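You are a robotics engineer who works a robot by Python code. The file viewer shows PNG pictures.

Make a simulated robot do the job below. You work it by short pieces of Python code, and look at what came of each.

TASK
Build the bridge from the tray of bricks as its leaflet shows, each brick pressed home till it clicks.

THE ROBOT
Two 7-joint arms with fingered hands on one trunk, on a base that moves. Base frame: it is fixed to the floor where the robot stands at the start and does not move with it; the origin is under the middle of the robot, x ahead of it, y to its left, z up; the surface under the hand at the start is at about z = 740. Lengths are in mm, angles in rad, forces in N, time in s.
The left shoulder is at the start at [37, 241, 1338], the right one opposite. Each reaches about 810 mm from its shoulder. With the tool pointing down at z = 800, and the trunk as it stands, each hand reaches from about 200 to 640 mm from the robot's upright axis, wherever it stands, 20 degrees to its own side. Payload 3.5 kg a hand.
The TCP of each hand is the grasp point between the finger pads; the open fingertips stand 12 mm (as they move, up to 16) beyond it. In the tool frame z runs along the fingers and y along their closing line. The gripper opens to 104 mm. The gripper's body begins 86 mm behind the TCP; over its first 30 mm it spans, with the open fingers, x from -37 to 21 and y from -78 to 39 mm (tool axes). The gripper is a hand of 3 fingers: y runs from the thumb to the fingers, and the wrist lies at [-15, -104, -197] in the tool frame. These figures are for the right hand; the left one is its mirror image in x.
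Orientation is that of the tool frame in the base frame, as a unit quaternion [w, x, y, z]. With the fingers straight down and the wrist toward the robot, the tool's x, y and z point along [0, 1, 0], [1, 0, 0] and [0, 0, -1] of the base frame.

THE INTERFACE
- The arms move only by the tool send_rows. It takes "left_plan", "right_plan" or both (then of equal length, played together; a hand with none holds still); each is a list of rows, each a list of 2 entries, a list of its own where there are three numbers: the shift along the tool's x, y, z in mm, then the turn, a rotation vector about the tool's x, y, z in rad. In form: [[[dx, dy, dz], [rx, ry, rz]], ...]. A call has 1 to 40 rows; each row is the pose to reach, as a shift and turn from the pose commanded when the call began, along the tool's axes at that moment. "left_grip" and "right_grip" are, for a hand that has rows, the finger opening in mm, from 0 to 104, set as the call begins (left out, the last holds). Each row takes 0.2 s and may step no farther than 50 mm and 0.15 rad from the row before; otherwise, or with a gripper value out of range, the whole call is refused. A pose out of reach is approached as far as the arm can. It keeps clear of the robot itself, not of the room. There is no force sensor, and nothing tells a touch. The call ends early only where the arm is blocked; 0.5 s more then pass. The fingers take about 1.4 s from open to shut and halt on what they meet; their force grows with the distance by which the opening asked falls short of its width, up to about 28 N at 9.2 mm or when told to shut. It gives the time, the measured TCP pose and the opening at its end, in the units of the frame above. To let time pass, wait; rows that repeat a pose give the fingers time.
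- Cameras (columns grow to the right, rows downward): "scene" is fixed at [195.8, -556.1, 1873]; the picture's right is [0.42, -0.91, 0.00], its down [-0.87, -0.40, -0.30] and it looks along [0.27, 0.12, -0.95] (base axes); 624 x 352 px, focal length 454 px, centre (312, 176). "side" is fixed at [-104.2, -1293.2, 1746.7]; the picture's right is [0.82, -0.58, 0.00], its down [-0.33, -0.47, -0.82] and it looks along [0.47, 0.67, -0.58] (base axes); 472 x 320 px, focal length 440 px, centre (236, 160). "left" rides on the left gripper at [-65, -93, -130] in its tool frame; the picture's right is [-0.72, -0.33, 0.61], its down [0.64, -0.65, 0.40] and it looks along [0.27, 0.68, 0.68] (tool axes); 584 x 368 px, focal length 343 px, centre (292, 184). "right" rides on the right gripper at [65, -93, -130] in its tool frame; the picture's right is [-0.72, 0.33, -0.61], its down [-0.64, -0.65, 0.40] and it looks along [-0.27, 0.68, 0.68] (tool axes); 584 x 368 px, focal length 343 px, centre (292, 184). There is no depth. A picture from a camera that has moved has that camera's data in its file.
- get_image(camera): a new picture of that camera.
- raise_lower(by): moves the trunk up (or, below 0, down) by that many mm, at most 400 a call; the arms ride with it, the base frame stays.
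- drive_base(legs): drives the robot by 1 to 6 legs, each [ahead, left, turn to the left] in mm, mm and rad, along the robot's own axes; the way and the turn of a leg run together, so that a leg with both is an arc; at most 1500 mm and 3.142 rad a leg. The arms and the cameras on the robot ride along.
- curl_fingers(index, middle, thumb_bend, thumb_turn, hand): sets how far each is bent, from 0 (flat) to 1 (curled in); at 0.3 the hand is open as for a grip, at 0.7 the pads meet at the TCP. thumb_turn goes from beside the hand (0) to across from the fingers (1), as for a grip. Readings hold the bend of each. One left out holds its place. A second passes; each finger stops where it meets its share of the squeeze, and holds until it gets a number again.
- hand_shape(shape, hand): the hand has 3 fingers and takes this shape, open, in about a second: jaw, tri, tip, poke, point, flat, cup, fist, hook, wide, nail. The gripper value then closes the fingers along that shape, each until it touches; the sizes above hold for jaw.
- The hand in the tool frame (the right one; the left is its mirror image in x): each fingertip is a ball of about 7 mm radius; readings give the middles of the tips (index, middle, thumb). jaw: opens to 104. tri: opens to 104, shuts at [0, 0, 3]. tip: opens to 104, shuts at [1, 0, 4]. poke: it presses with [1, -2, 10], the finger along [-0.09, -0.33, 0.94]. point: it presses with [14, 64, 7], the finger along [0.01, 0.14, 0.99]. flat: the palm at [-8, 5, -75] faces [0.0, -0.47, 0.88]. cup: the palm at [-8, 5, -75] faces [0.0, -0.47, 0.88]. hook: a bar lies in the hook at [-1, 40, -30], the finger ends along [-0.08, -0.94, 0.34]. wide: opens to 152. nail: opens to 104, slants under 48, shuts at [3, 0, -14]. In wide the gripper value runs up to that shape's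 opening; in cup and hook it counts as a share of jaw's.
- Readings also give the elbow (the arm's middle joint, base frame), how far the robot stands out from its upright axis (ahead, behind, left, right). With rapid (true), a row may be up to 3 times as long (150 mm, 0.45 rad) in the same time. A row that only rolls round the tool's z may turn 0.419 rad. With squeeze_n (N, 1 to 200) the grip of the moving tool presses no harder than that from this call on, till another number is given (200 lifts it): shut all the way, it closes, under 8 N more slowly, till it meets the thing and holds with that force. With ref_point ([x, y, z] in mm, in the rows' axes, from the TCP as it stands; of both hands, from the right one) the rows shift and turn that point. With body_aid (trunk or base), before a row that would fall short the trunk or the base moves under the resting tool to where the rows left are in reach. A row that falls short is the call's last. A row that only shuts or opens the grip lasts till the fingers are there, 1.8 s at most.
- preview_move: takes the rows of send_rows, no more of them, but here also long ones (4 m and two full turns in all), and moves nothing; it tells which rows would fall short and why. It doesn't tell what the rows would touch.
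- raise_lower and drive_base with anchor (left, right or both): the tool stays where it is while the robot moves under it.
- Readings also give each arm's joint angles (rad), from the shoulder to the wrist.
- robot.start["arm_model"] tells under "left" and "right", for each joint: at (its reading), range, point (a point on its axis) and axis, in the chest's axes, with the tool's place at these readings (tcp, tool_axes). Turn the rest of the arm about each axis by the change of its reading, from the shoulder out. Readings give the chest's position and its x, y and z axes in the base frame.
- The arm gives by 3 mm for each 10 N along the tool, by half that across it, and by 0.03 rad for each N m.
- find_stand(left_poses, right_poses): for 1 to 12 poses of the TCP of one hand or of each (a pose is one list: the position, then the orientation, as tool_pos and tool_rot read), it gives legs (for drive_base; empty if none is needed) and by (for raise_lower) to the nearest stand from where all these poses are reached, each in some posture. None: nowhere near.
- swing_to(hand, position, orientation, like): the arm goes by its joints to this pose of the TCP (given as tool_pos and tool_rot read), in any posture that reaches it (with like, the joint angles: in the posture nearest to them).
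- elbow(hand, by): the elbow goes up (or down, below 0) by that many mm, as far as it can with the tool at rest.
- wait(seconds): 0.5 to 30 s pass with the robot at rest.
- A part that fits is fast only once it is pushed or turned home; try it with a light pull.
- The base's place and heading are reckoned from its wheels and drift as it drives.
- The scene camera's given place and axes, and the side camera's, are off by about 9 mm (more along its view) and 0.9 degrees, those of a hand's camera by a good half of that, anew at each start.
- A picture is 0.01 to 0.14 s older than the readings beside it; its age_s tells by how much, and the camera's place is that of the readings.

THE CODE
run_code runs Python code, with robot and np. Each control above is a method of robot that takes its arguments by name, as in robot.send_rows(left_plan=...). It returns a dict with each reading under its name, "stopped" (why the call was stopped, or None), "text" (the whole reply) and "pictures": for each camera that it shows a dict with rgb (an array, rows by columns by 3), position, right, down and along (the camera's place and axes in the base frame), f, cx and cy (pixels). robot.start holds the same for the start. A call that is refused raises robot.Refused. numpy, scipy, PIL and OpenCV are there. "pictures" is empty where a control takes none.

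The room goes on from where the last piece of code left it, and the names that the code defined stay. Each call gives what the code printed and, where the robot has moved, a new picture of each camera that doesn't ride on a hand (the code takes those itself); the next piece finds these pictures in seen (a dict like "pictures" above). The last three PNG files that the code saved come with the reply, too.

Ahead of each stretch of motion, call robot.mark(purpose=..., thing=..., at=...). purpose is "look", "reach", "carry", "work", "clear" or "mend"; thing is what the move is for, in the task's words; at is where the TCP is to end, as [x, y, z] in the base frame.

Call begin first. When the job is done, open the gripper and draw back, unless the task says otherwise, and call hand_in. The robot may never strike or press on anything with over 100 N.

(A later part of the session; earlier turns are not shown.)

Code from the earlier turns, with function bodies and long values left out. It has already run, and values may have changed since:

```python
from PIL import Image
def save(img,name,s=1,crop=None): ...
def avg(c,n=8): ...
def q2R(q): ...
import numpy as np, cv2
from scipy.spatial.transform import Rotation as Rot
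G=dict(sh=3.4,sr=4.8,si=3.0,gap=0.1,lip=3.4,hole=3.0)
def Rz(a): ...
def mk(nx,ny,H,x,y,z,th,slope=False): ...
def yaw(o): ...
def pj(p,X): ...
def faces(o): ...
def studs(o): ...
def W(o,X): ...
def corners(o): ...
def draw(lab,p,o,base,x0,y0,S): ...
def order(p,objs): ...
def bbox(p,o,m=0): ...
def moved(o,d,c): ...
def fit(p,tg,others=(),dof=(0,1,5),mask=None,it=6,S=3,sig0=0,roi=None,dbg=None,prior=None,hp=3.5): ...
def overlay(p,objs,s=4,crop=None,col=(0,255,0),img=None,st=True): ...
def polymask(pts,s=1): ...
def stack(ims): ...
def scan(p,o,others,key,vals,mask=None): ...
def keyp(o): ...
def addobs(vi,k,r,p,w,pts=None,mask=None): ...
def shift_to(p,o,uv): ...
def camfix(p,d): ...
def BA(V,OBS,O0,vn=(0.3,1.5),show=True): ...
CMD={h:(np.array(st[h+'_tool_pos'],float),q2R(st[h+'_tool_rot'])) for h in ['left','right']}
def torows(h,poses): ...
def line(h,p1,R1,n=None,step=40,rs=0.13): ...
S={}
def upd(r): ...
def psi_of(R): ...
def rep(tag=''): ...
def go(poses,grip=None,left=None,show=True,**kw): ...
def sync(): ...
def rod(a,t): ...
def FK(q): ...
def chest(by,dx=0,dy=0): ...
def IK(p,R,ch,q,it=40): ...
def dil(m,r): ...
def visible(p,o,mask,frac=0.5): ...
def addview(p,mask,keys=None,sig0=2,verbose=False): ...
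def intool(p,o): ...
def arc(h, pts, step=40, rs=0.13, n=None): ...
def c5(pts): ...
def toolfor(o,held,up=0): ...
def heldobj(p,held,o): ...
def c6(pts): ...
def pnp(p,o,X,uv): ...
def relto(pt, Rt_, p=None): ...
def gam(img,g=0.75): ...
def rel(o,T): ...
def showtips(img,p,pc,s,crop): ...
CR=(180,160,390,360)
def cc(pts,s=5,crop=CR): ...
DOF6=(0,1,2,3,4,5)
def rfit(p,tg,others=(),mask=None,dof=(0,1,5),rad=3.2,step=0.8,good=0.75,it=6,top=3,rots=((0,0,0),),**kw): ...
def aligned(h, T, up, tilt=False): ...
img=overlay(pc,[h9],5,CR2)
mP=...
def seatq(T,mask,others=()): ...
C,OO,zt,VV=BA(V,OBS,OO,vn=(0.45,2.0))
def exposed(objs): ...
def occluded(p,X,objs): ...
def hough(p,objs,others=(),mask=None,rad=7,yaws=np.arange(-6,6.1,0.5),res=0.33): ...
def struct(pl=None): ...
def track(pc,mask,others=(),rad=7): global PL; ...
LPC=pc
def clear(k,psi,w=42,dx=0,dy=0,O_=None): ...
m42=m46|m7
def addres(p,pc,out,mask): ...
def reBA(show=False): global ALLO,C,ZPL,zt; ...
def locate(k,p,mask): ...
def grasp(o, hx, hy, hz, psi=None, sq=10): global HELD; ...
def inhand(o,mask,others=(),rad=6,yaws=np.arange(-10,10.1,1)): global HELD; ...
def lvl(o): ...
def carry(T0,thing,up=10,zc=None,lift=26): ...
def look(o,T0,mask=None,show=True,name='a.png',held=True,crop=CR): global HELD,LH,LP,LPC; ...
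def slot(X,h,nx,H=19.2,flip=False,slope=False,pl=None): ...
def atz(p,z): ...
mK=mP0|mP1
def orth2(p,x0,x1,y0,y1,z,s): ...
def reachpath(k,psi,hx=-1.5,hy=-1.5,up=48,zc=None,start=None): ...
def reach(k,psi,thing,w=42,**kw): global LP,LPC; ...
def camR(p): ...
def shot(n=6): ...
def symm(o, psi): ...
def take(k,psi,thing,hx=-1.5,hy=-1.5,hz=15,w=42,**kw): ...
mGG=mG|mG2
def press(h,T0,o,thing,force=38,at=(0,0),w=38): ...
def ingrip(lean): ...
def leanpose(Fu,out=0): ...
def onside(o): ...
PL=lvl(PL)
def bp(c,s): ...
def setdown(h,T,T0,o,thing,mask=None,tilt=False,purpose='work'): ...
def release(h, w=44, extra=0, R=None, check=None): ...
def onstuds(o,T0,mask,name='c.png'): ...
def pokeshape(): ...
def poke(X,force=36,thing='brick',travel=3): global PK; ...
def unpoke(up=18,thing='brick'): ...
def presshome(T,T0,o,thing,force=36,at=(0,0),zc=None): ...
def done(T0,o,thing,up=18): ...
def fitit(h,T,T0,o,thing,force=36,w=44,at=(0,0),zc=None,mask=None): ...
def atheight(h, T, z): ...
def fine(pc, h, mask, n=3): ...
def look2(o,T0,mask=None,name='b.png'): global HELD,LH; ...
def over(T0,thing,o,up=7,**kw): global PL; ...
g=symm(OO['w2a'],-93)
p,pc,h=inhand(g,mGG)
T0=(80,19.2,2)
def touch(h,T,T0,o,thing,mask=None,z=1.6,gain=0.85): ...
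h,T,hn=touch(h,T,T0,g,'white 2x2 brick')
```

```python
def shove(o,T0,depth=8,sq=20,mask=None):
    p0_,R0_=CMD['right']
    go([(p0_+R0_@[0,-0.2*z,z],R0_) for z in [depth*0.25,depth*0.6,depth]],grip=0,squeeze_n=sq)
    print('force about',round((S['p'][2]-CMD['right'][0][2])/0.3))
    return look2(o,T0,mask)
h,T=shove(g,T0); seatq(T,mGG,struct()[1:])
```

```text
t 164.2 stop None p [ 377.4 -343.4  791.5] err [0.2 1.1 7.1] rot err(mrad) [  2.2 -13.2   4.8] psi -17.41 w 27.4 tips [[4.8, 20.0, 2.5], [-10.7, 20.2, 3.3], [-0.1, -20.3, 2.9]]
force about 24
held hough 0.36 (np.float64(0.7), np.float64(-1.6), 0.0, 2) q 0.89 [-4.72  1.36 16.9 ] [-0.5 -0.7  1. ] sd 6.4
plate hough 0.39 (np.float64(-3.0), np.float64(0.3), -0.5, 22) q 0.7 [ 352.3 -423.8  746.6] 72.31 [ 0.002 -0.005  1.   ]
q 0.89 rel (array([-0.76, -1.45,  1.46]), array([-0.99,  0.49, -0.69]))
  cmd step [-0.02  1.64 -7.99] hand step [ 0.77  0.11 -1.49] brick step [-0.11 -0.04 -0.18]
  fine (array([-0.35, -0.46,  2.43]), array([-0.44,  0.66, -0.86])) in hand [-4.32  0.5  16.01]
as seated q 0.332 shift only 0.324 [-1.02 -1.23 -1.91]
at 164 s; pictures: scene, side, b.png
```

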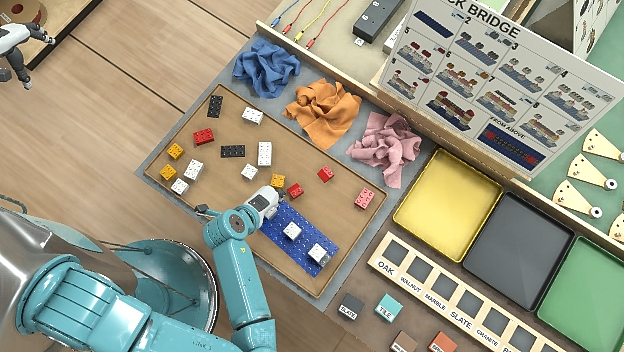

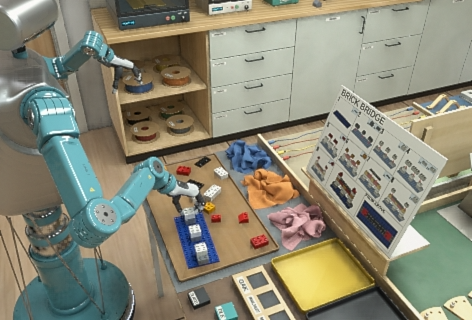

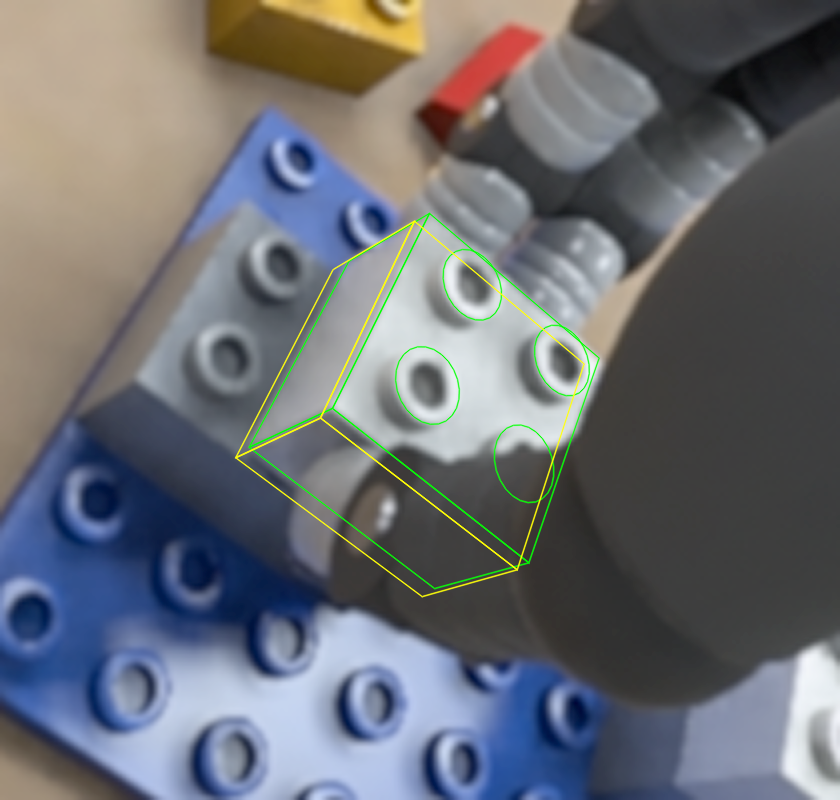

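```python
h,T=shove(g,T0,depth=6,sq=28); seatq(T,mGG,struct()[1:])
```

```text
t 164.9 stop None p [ 378.2 -343.2  791.3] err [ 2.1  0.9 12.9] rot err(mrad) [ -0.2 -20.    7.6] psi -17.25 w 25.6 tips [[4.8, 20.0, 2.5], [-10.7, 20.2, 3.3], [-0.1, -20.3, 2.9]]
force about 43
held hough 0 None q 0.9 [-4.2   0.54 15.29] [ 0.4 -0.7  1.2] sd 4.1
plate hough 0.46 (np.float64(-0.3), np.float64(1.0), -0.5, 17) q 0.71 [ 352.4 -423.   747.4] 72.27 [ 0.003 -0.007  1.   ]
q 0.9 rel (array([-0.29, -0.51,  2.59]), array([-0.65,  0.48, -0.83]))
  cmd step [-0.02  1.24 -5.99] hand step [-0.13  0.14 -0.6 ] brick step [-0.08 -0.3  -0.18]
  fine (array([-0.43, -0.76,  2.25]), array([-0.68,  0.46, -0.83])) in hand [-4.31  0.82 15.6 ]
as seated q 0.315 shift only 0.317 [-0.99 -1.1  -1.82]
at 165 s; pictures: scene, side, b.png
```

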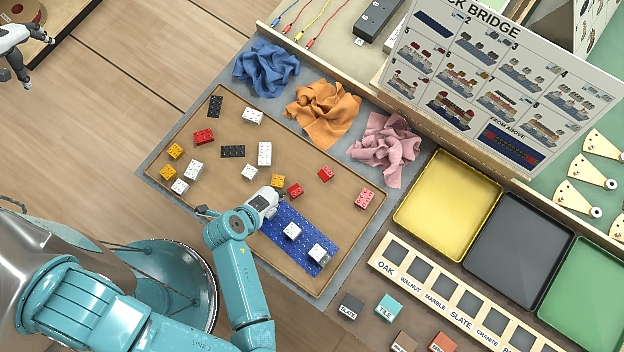

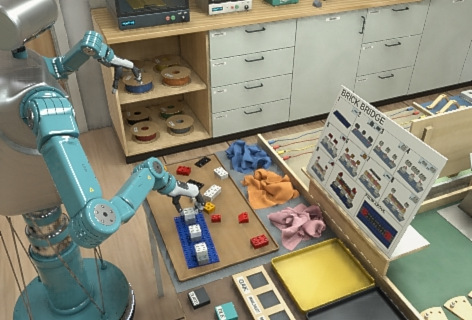

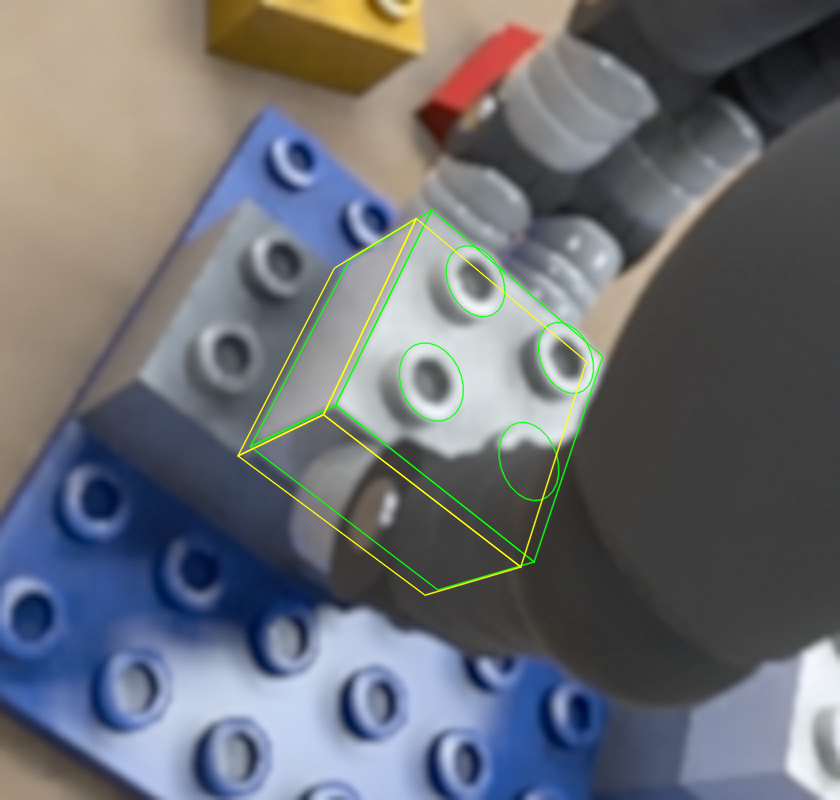

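```python
def about(pose,c,w):
    dR=Rot.from_rotvec(np.radians(w)).as_matrix(); return (c+dR@(pose[0]-c),dR@pose[1])
base=CMD['right']; cb=h['t']+(base[0]-S['p'])
go([about(base,cb,T['R']@w) for w in [(2.5,0,0.8),(2.5,0,0.8)]])
h,T=look2(g,T0); print(rel(atheight(h,T,3.2),T))
```

```text
t 165.5 stop None p [ 378.6 -343.4  791.3] err [ 1.9  0.9 12.9] rot err(mrad) [ -3.2 -24.5   0.6] psi -16.83 w 24.9 tips [[4.8, 20.0, 2.5], [-10.7, 20.2, 3.3], [-0.1, -20.3, 2.9]]
held hough 0 None q 0.89 [-3.91  0.08 14.6 ] [-1.4 -0.6  1.8] sd 2.6
plate hough 0.44 (np.float64(0.3), np.float64(1.3), -0.5, 17) q 0.71 [ 353.3 -422.4  746.5] 72.25 [ 0.004 -0.004  1.   ]
q 0.89 rel (array([-0.04,  0.19,  3.14]), array([ 0.  ,  0.68, -0.9 ]))
  cmd step [-0.01 -0.62  0.04] hand step [ 0.06 -0.44 -0.2 ] brick step [0.35 0.86 0.75]
  fine (array([-0.08,  0.1 ,  3.  ]), array([-0.03,  0.64, -0.89])) in hand [-3.96  0.05 14.65]
(array([0.03, 0.24, 3.2 ]), array([-0.03,  0.64, -0.89]))
at 165 s; pictures: scene, side, b.png
```

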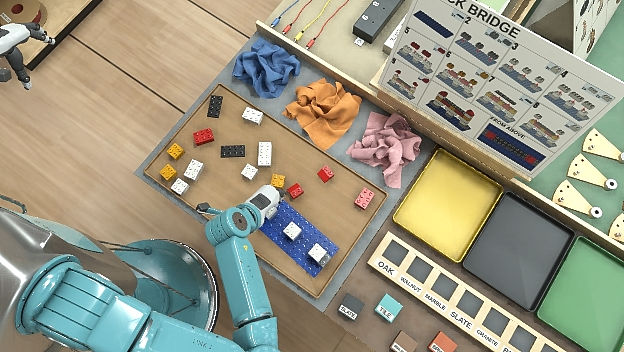

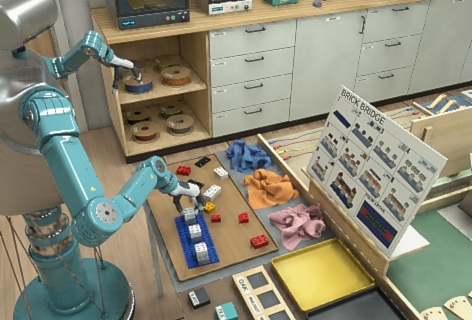

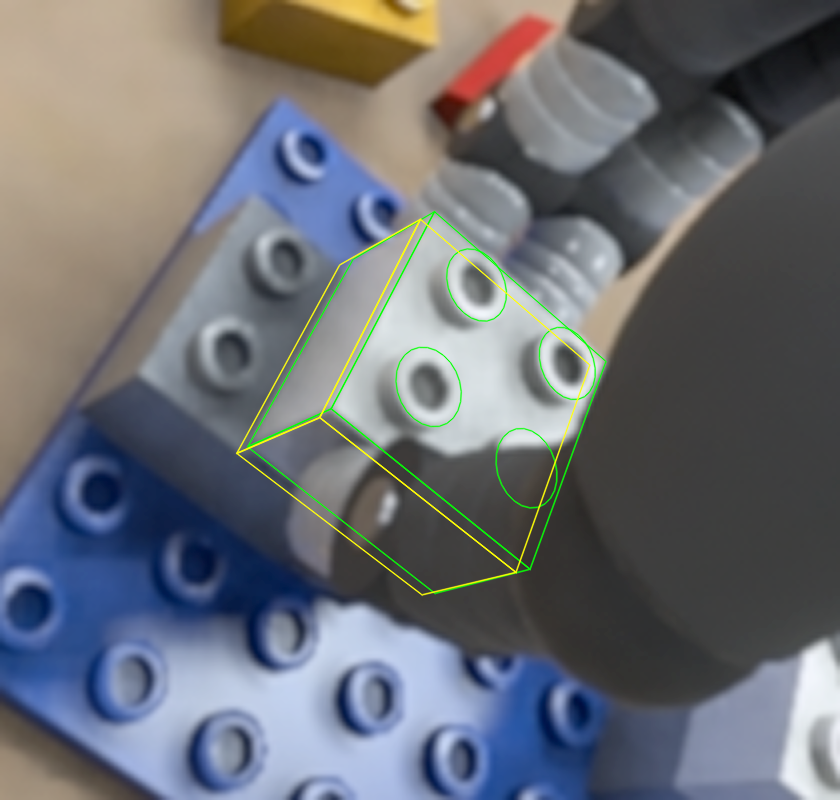

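```python
R0_=base[1]; b2=(base[0]+R0_@[0,1.6,-8.5],R0_); cb2=h['t']+(b2[0]-S['p'])*[1,1,0]
go([about(b2,cb2,T['R']@w) for w in [(1,0,1.0),(0,0,2.4)]])
h,T=look2(g,T0); print(rel(atheight(h,T,3.2),T))
```

```text
t 166.1 stop None p [ 377.1 -344.   792.2] err [-0.3  0.6  5.3] rot err(mrad) [ -1.3 -11.1   0.1] psi -15.28 w 24.7 tips [[4.8, 19.1, 3.9], [-10.7, 20.2, 3.3], [-0.1, -20.3, 2.9]]
held hough 0 None q 0.91 [-3.89  0.42 15.54] [-0.1 -0.8  1.8] sd 5.2
plate hough 0.47 (np.float64(0.0), np.float64(-0.3), -0.5, 17) q 0.69 [ 353.5 -422.8  747.8] 72.35 [ 0.004 -0.008  1.   ]
q 0.91 rel (array([-0.19, -0.37,  2.98]), array([-0.43,  1.09,  0.44]))
  cmd step [ 0.05 -0.88  8.45] hand step [-0.17  0.33  0.76] brick step [-0.22 -0.67 -0.28]
  fine (array([-0.3 , -0.57,  2.72]), array([-0.53,  1.07,  0.38])) in hand [-3.98  0.53 15.71]
(array([-0.05, -0.2 ,  3.2 ]), array([-0.53,  1.07,  0.38]))
at 166 s; pictures: scene, side, b.png
```

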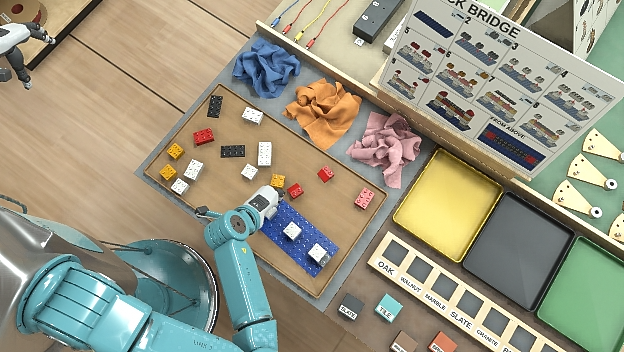

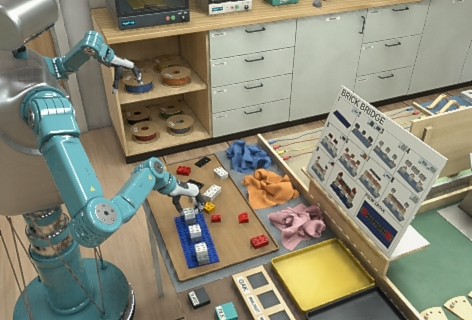

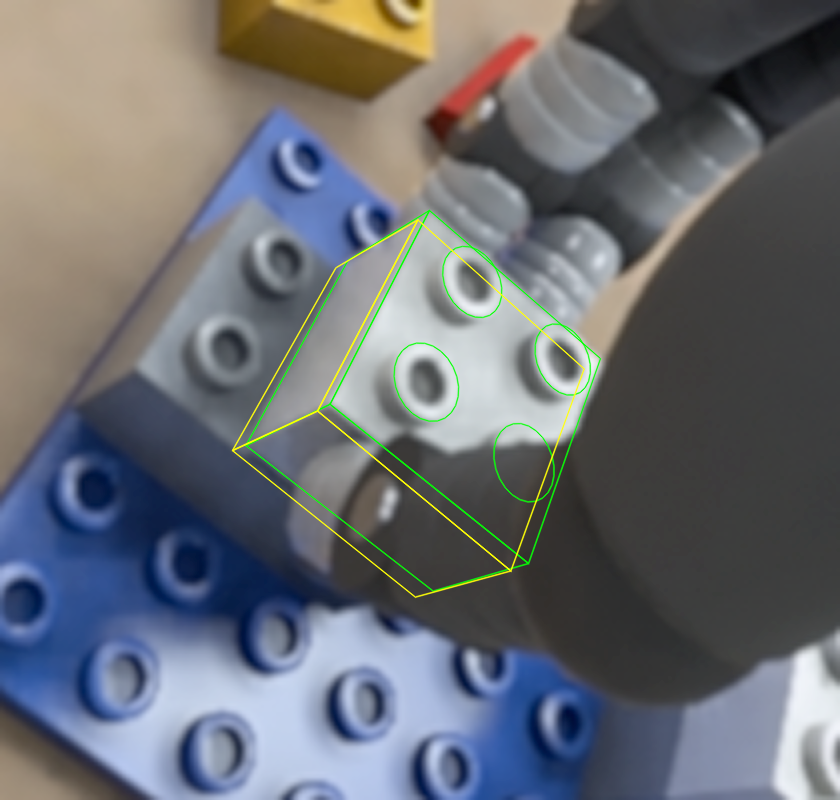

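```python
h,T=shove(g,T0,depth=10,sq=28); seatq(T,mGG,struct()[1:])
```

```text
t 167.3 stop None p [ 378.4 -343.5  788.3] err [ 2.9  0.5 11.4] rot err(mrad) [ -4.4 -23.5   1.3] psi -15.21 w 24.8 tips [[4.8, 19.1, 3.9], [-10.7, 20.2, 3.3], [-0.1, -20.3, 2.9]]
force about 38
held hough 0 None q 0.88 [-4.64  1.44 15.48] [ 0.1 -0.7  1.5] sd 3.8
plate hough 0.44 (np.float64(-1.3), np.float64(0.0), -0.5, 19) q 0.7 [ 352.2 -422.7  747.9] 72.27 [ 0.002 -0.005  1.   ]
q 0.89 rel (array([-0.98, -1.9 ,  1.39]), array([-1.16,  0.7 ,  0.82]))
  cmd step [-0.1   2.04 -9.99] hand step [ 0.08  0.15 -1.17] brick step [-0.23 -0.46 -0.42]
  fine (array([-0.53, -1.03,  2.3 ]), array([-0.84,  0.68,  0.74])) in hand [-4.34  0.92 14.97]
as seated q 0.34 shift only 0.352 [-0.43 -0.42 -0.91]
at 167 s; pictures: scene, side, b.png
```

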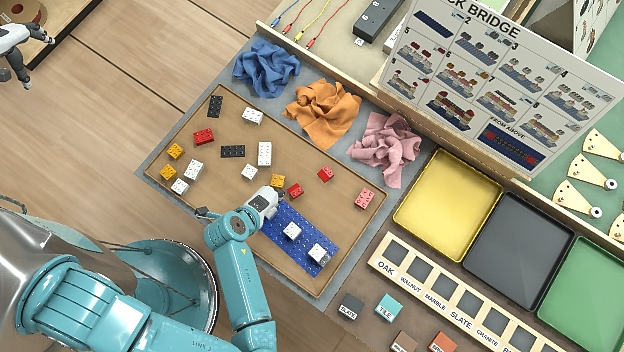

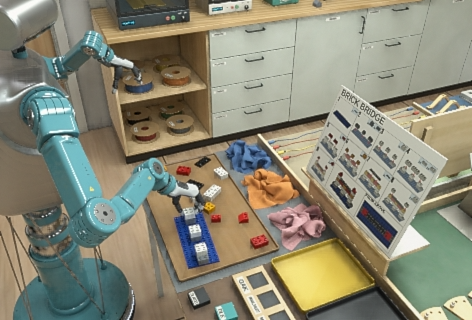

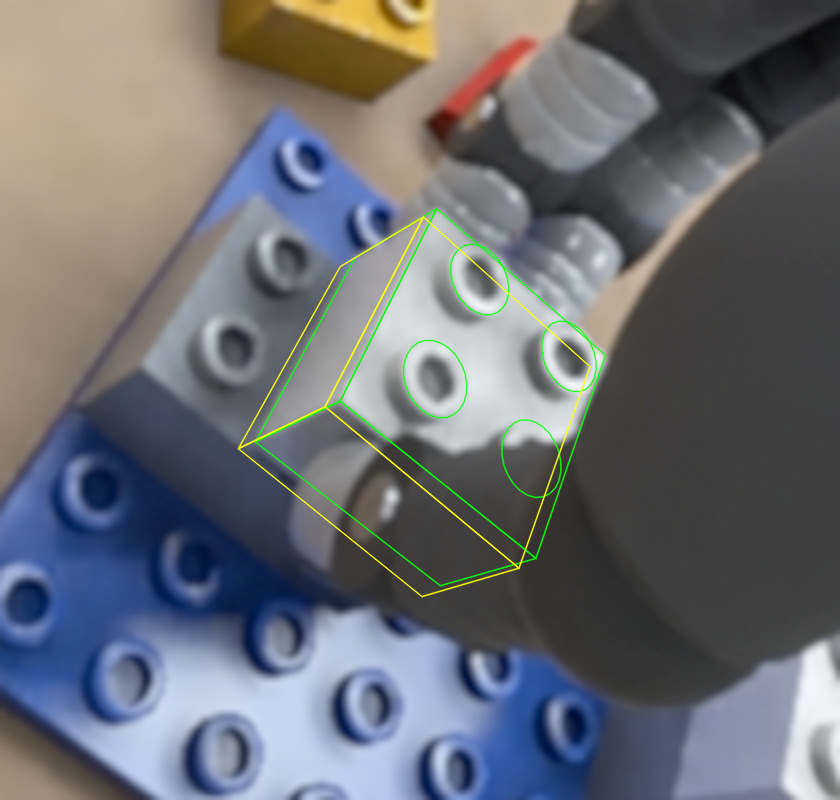

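```python
gp=slot(88,0,3); oth=[o for o in struct() if not np.allclose(o['t'],gp['t'])]+[h]
for dof in [(0,1,5),DOF6]:
    r=fit(LPC,gp,oth,mask=mGG,dof=dof,it=7,S=5); print(r['q'],rel(r['o'],gp))
T2=dict(T); T2['t']=T['t']+[0,0,3.2]
CR4=(190,200,300,320)
a=gam(overlay(LPC,[],8,CR4),0.6); b_=overlay(LPC,[gp],8,CR4,col=(0,255,255)); b_=gam(overlay(LPC,[T2],8,CR4,col=(255,255,0),img=b_),0.6)
save(np.hstack([a,b_]),'a.png')
q=avg('side',4); save(q['rgb'],'b.png',16,(165,190,220,240))
```

```text
0.7422916739975286 (array([ 0.11, -0.18, -0.  ]), array([-0.  ,  0.  , -0.34]))
0.7513516992628817 (array([-0.52, -0.8 , -0.2 ]), array([-0.37,  1.29, -0.09]))
at 167 s; pictures: a.png, b.png
```

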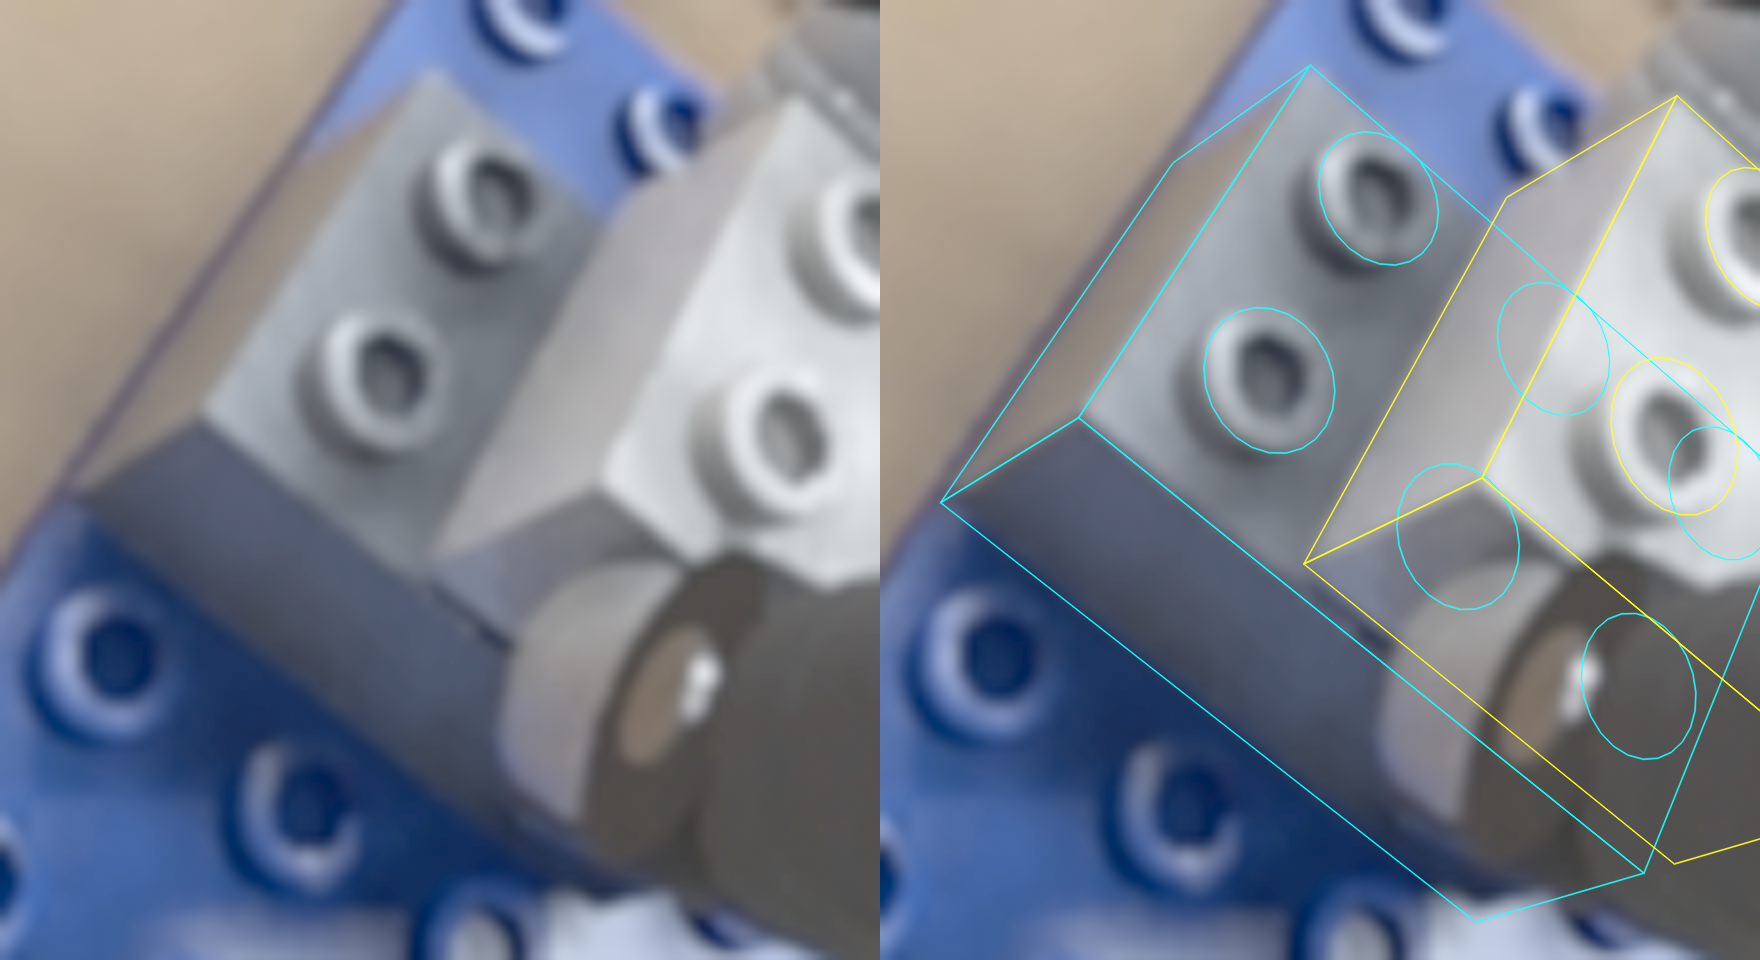

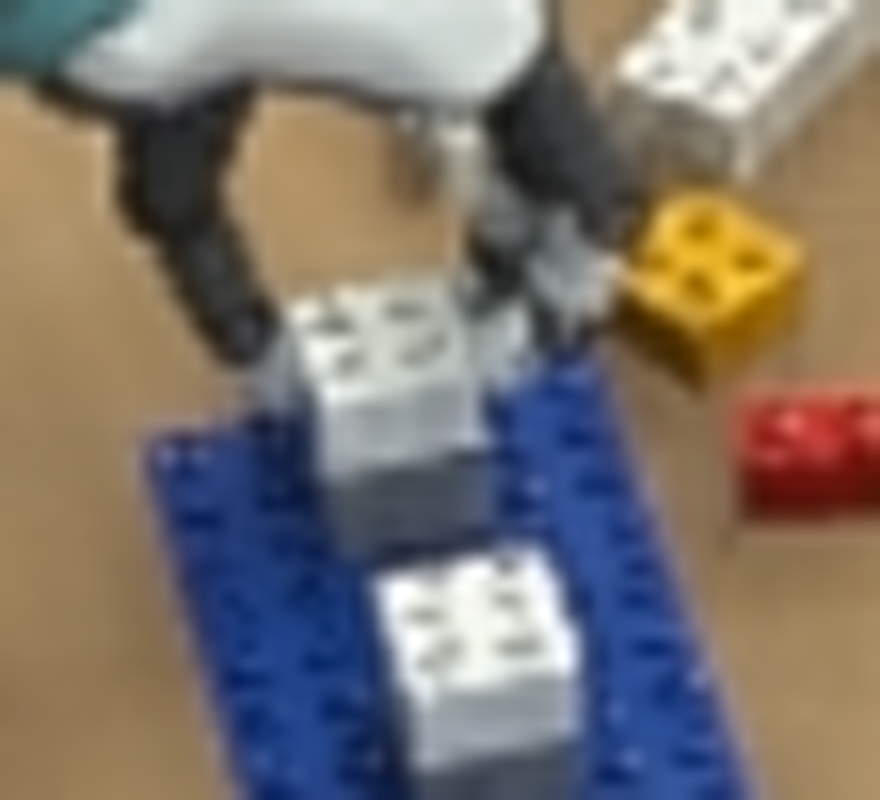

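```python
p0_,R0_=CMD['right']; b3=p0_+R0_@[0,1.8,-9]
rows=[(b3,R0_)]+[(b3+R0_@[1.8*np.cos(a),1.8*np.sin(a),0],R0_) for a in np.radians([-90,-30,30,90,150,210,270])]+[(b3,R0_)]
go(rows)
h,T=look2(g,T0); print(rel(atheight(h,T,3.2),T))
```

```text
t 169.3 stop None p [ 378.1 -343.4  790.7] err [0.9 1.1 4.8] rot err(mrad) [ -2.9 -12.3   1.3] psi -15.21 w 24.7 tips [[4.8, 19.1, 3.9], [-10.7, 20.2, 3.3], [0.3, -19.4, 3.2]]
held hough 0 None q 0.9 [-3.87  0.36 15.06] [ 0.3 -0.5  1.7] sd 3.8
plate hough 0.47 (np.float64(1.3), np.float64(-0.3), 0.0, 16) q 0.66 [ 354.2 -423.1  747.1] 72.75 [ 0.009 -0.013  1.   ]
q 0.9 rel (array([-0.39, -0.07,  2.8 ]), array([0.31, 0.88, 0.34]))
  cmd step [ 0.15 -1.91  8.98] hand step [-0.39 -0.15  0.31] brick step [-0.11  0.28 -0.21]
  fine (array([-0.64, -0.75,  2.09]), array([-0.12,  0.7 ,  0.42])) in hand [-3.96  0.79 15.49]
(array([-0.05,  0.1 ,  3.2 ]), array([-0.12,  0.7 ,  0.42]))
at 169 s; pictures: scene, side, b.png
```

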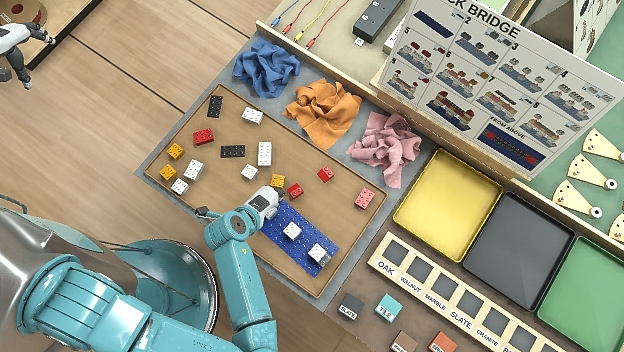

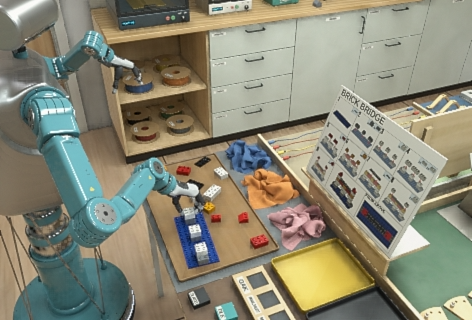

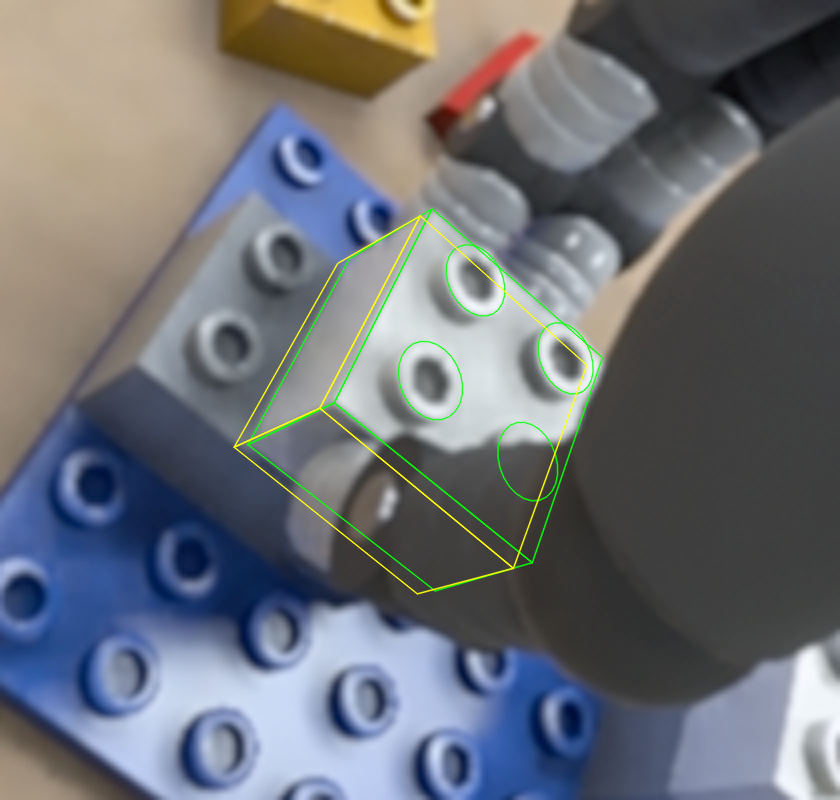

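```python
p0_,R0_=CMD['right']
go([(p0_+R0_@[0,-0.22*z,z],R0_) for z in [4,8,11,13.5]])
h,T=look2(g,T0); seatq(T,mGG,struct()[1:])
```

```text
t 170.4 stop None p [ 378.1 -342.8  789.5] err [ 3.7  0.9 17.1] rot err(mrad) [ -6.4 -27.6   1.3] psi -15.21 w 24.9 tips [[4.8, 19.1, 3.9], [-10.7, 20.2, 3.3], [-0.1, -18.6, 3.0]]
held hough 0 None q 0.88 [-5.21  2.35 15.45] [-0.  -0.2  1.1] sd 4.2
plate hough 0.38 (np.float64(-1.6), np.float64(2.0), -1.0, 19) q 0.7 [ 352.9 -422.2  745.9] 72.32 [ 0.004 -0.005  1.   ]
q 0.9 rel (array([-1.15, -1.66,  1.4 ]), array([-1.11,  0.6 ,  1.05]))
  cmd step [ -0.18   3.03 -13.48] hand step [ 0.43  0.48 -1.33] brick step [-0.08  0.02  0.22]
  fine (array([-0.72, -0.73,  2.31]), array([-0.68,  0.68,  0.95])) in hand [-4.56  0.89 13.94]
as seated q 0.325 shift only 0.371 [-0.01  0.84  0.38]
at 170 s; pictures: scene, side, b.png
```

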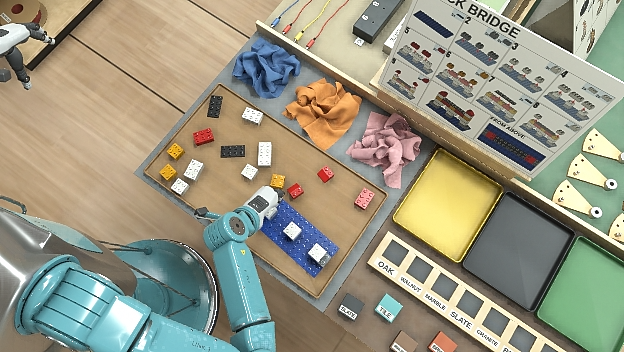

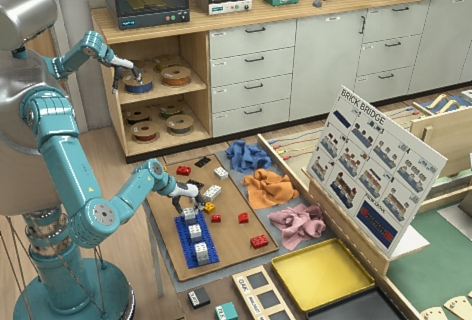

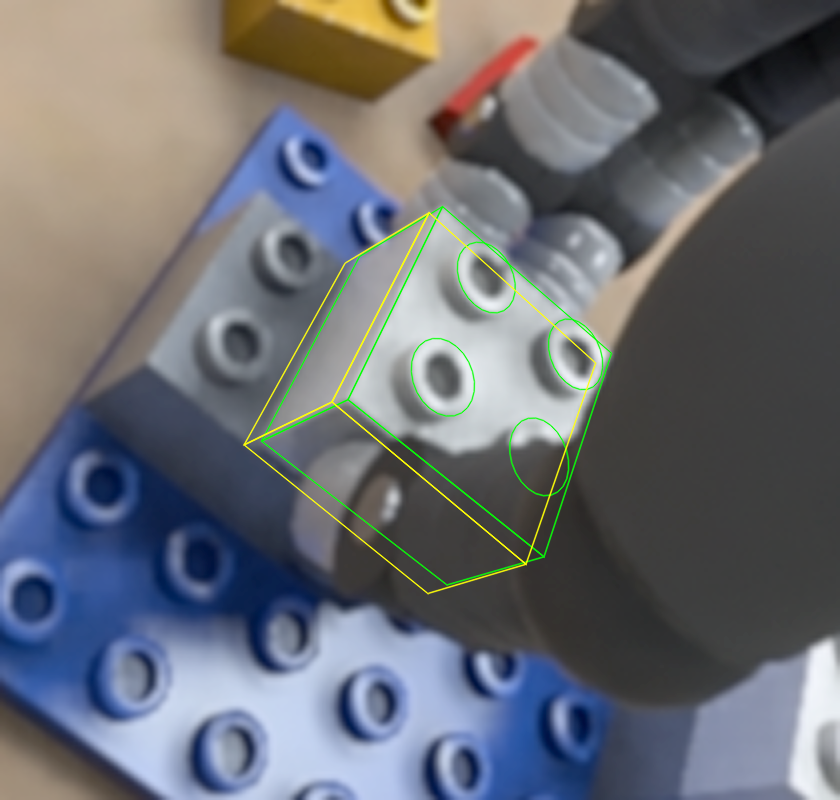

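```python
import inspect
robot.mark(purpose='work',thing='white 2x2 brick',at=[377.4,-342.2,788.5])
p0,R0=CMD['right']; p1=np.array([377.4,-342.3,788.3])
go([(p0+(p1-p0)*0.55,R0),(p1,R0)],squeeze_n=9)
h,T=look2(g,T0)
```

```text
t 171.3 stop None p [ 379.6 -342.6  791.2] err [ 2.2 -0.3  2.9] rot err(mrad) [ -7.3 -13.1  -1.5] psi -15.36 w 25.5 tips [[5.2, 21.3, 3.5], [-10.8, 21.0, 4.3], [0.0, -20.0, 2.3]]
held hough 0 None q 0.9 [-4.18  0.72 15.27] [ 0.  -0.2  1.1] sd 5.2
plate hough 0.46 (np.float64(0.0), np.float64(0.0), -0.5, 17) q 0.69 [ 353.4 -422.6  747.1] 72.38 [ 0.004 -0.008  1.   ]
q 0.9 rel (array([0.26, 0.13, 2.98]), array([-0.25,  0.47,  1.13]))
  cmd step [ 2.35 -2.58 15.89] hand step [0.56 0.24 1.83] brick step [0.91 0.79 0.55]
  fine (array([0.19, 0.06, 2.86]), array([-0.29,  0.53,  0.95])) in hand [-4.15  0.62 15.21]
at 171 s; pictures: scene, side, b.png
```

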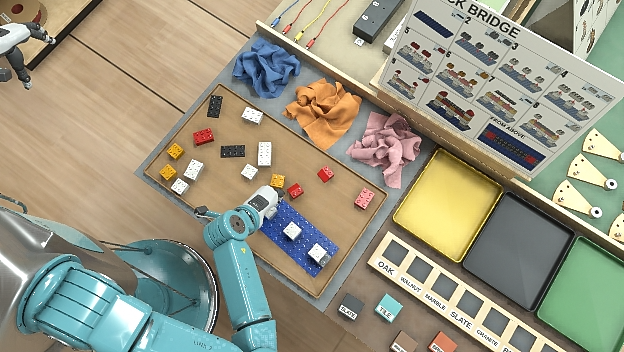

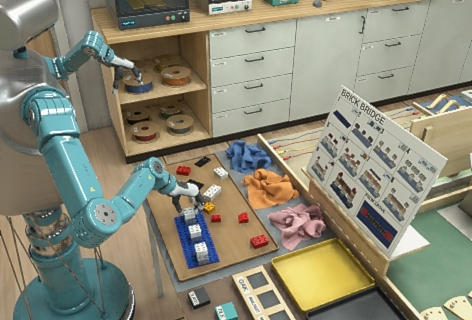

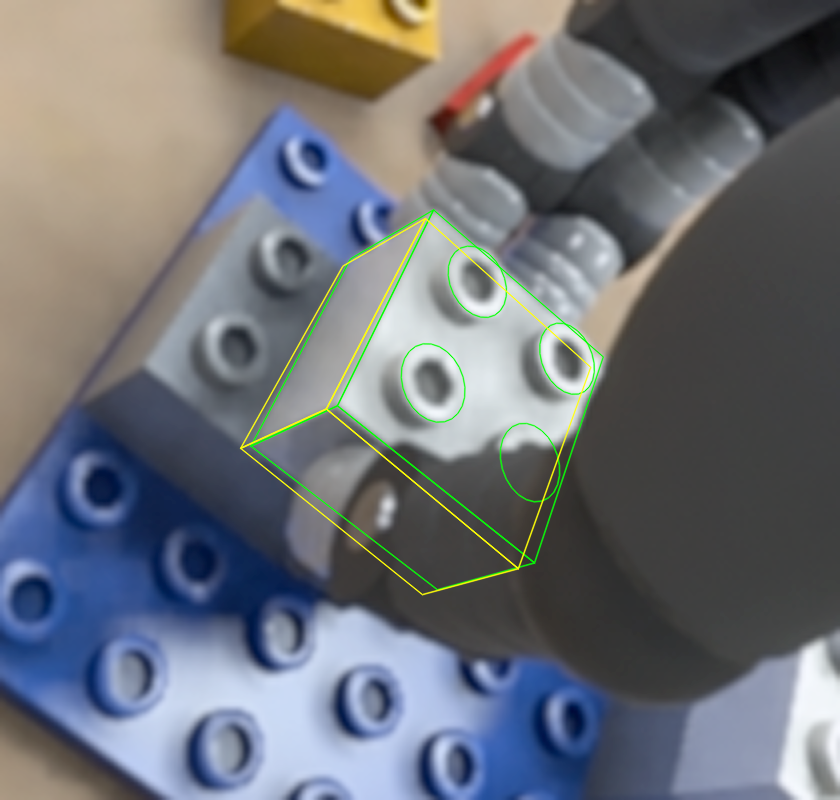

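```python
robot.mark(purpose='work',thing='white 2x2 brick',at=(S['p']+[0,0,45]).tolist())
release(h)
h,T=onstuds(g,T0,m42)
```

```text
t 173.5 stop None p [ 371.6 -345.8  827.1] err [-0.3  0.7 -0.2] rot err(mrad) [-1.8 -3.9 -1.5] psi -15.37 w 42.5 tips [[5.9, 29.3, 4.2], [-10.5, 28.7, 4.1], [-0.2, -29.8, 2.2]]
plate hough 0.38 (np.float64(-1.0), np.float64(-0.3), -0.5, 23) q 0.62 [ 352.7 -422.7  747.5] 72.55 [ 0.009 -0.008  1.   ]
q 0.91 rel (array([0.95, 1.28, 2.97]), array([-0.24,  1.19,  1.05]))
at 174 s; pictures: scene, side, c.png
```

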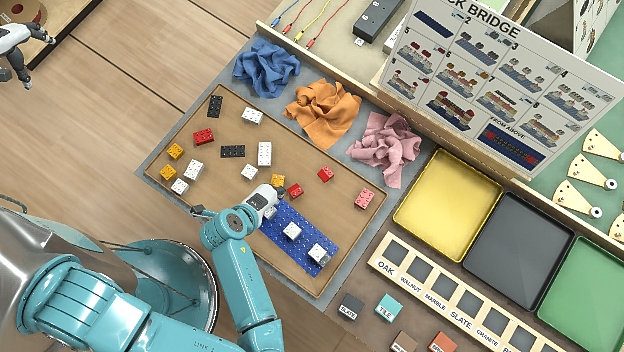

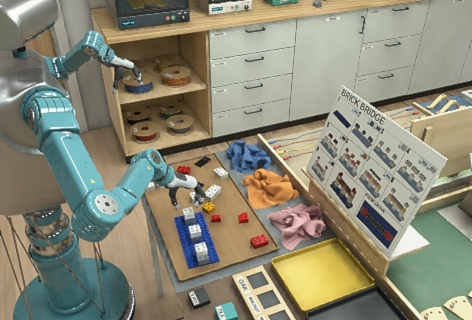

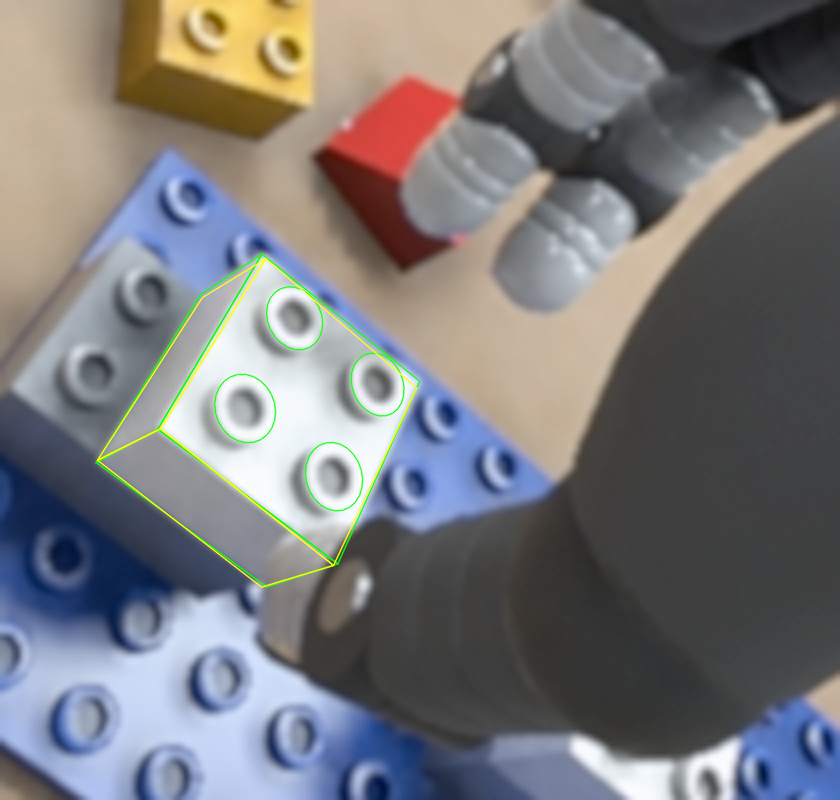

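```python
pokeshape()
h,T=look(g,T0,mask=mK,held=False,name='c.png')
d,a=rel(h,T)
assert np.abs(d[:2]).max()<1.7 and np.abs(a).max()<4
h,T=presshome(T,T0,g,'white 2x2 brick',force=38)
```

```text
poke tip [2.3, 5.5, 3.7]
plate hough 0.41 (np.float64(0.0), np.float64(0.0), -0.5, 21) q 0.64 [ 352.5 -422.6  747.7] 72.32 [ 0.006 -0.005  1.   ]
q 0.9 rel (array([0.76, 1.22, 2.89]), array([-1.  ,  1.27,  1.48]))
 t 177.0 stop None p [ 382.4 -351.1  803.9] err [ 3.   0.2 17.2] rot err(mrad) [ -0.5 -15.5   5.7] psi -14.96 w 0.0 tips [[4.6, -9.0, -0.6], [-9.3, -2.8, -47.0], [6.0, -4.7, -41.4]]
press force about 57 N
plate hough 0.44 (np.float64(0.0), np.float64(-0.7), -0.5, 17) q 0.6 [ 352.6 -423.1  747.7] 72.43 [ 0.005 -0.006  1.   ]
q 0.81 rel (array([0.95, 1.35, 3.65]), array([-1.22,  3.49,  1.08]))
as seated q 0.358 shift only 0.643 [1.83 1.14 1.9 ]
[ 2.9 -7.2 25.8]
at 177 s; pictures: scene, side, c.png, a.png
```

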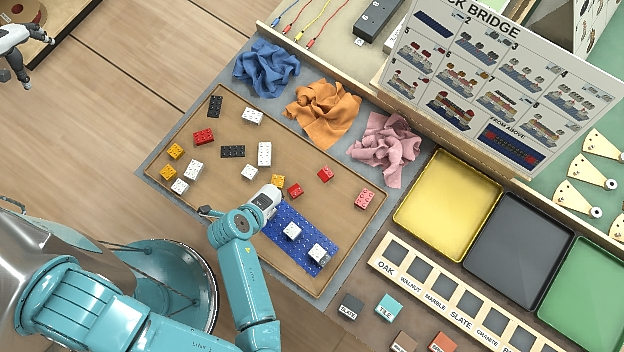

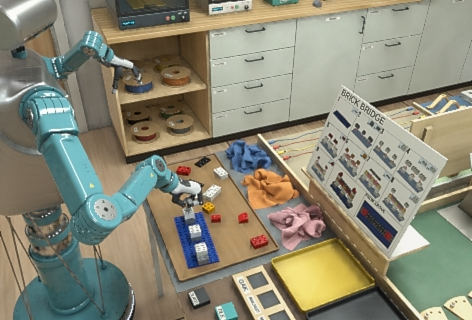

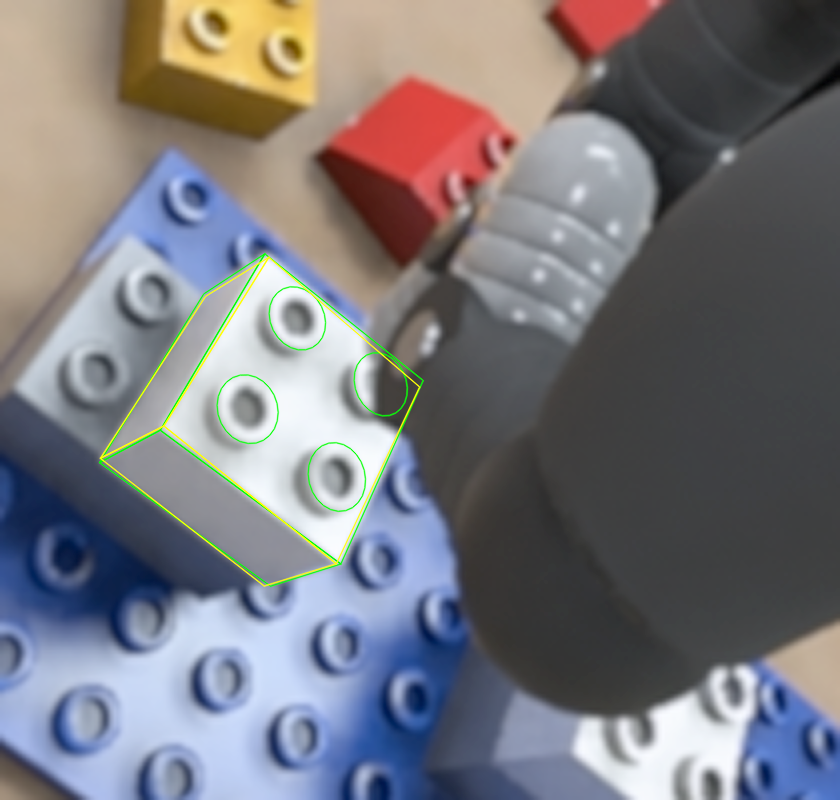

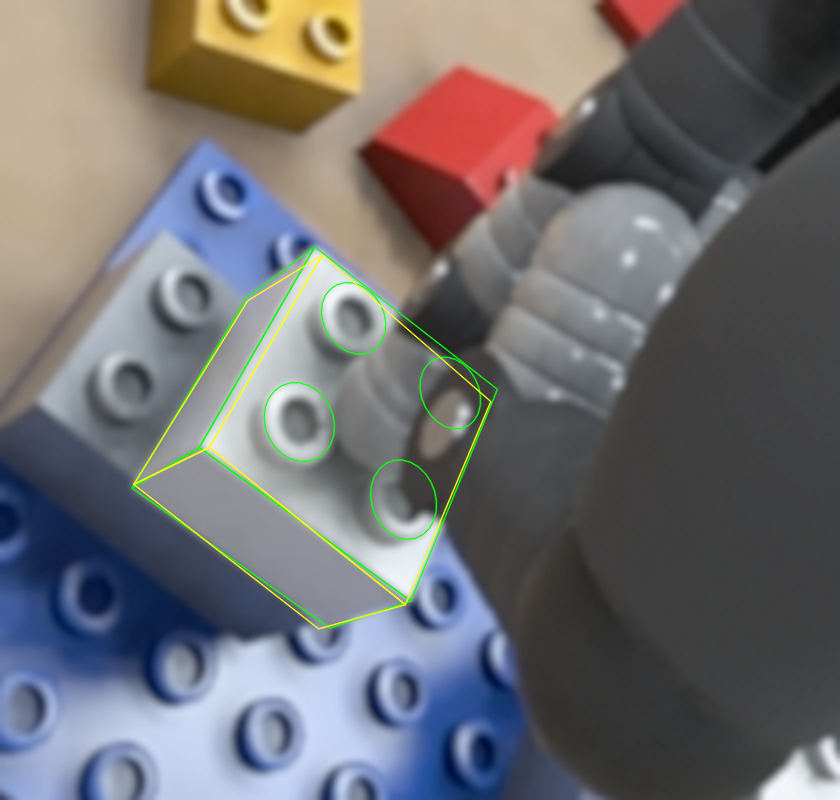

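```python
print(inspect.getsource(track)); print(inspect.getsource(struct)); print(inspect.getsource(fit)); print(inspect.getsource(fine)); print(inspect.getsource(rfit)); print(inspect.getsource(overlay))
G=slot(88,0,3)
r=rfit(LPC,G,[PL,h],mask=mP,dof=DOF6,it=5,rad=2.0,good=0.6); print(r['q'],rel(r['o'],G))
r2=fit(LPC,G,[PL,h],mask=mP,dof=(0,1,5),it=6); print(r2['q'],rel(r2['o'],G))
img=overlay(LPC,[G,PL,h],4,CR); save(gam(img),'a.png')
```

```text
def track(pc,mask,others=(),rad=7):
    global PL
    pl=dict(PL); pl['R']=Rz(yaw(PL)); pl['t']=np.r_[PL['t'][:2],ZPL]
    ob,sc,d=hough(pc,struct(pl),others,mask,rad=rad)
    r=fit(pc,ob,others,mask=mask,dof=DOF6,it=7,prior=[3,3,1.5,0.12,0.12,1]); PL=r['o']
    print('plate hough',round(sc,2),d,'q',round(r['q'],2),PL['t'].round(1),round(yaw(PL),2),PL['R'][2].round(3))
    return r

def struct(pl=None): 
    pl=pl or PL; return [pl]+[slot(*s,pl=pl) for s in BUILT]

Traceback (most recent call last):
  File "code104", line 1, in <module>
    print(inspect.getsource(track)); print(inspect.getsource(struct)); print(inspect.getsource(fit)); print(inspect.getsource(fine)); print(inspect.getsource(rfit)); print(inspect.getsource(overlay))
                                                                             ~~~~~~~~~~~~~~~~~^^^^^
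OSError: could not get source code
at 177 s; pictures: none, as the robot has not moved
```

```python
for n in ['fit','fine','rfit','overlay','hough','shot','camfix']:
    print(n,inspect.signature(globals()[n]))
G=slot(88,0,3)
r=rfit(LPC,G,[PL,h],mask=mP,dof=DOF6,it=5,rad=2.0,good=0.6); print(r['q'],rel(r['o'],G))
r2=fit(LPC,G,[PL,h],mask=mP,dof=(0,1,5),it=6); print(r2['q'],rel(r2['o'],G))
img=overlay(LPC,[G,PL,h],4,CR); save(gam(img),'a.png')
from PIL import Image
save(gam(np.array(Image.fromarray(LPC['rgb']).resize((1168,736),Image.BICUBIC))),'b.png')
```

```text
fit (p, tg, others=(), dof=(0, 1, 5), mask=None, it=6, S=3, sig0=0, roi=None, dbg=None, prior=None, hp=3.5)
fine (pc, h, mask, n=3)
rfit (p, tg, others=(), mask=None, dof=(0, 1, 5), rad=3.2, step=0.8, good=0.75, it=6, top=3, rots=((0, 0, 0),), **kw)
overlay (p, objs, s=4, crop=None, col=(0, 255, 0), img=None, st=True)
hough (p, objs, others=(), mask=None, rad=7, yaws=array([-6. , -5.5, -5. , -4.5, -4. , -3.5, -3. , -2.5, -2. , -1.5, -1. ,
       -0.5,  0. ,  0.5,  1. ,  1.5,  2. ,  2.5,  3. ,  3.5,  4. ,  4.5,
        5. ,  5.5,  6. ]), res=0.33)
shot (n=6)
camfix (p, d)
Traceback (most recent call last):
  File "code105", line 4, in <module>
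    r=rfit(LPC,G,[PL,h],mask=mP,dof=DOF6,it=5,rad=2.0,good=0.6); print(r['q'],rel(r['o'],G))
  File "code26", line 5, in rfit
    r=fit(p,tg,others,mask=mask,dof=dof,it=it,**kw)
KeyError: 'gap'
at 177 s; pictures: none, as the robot has not moved
```

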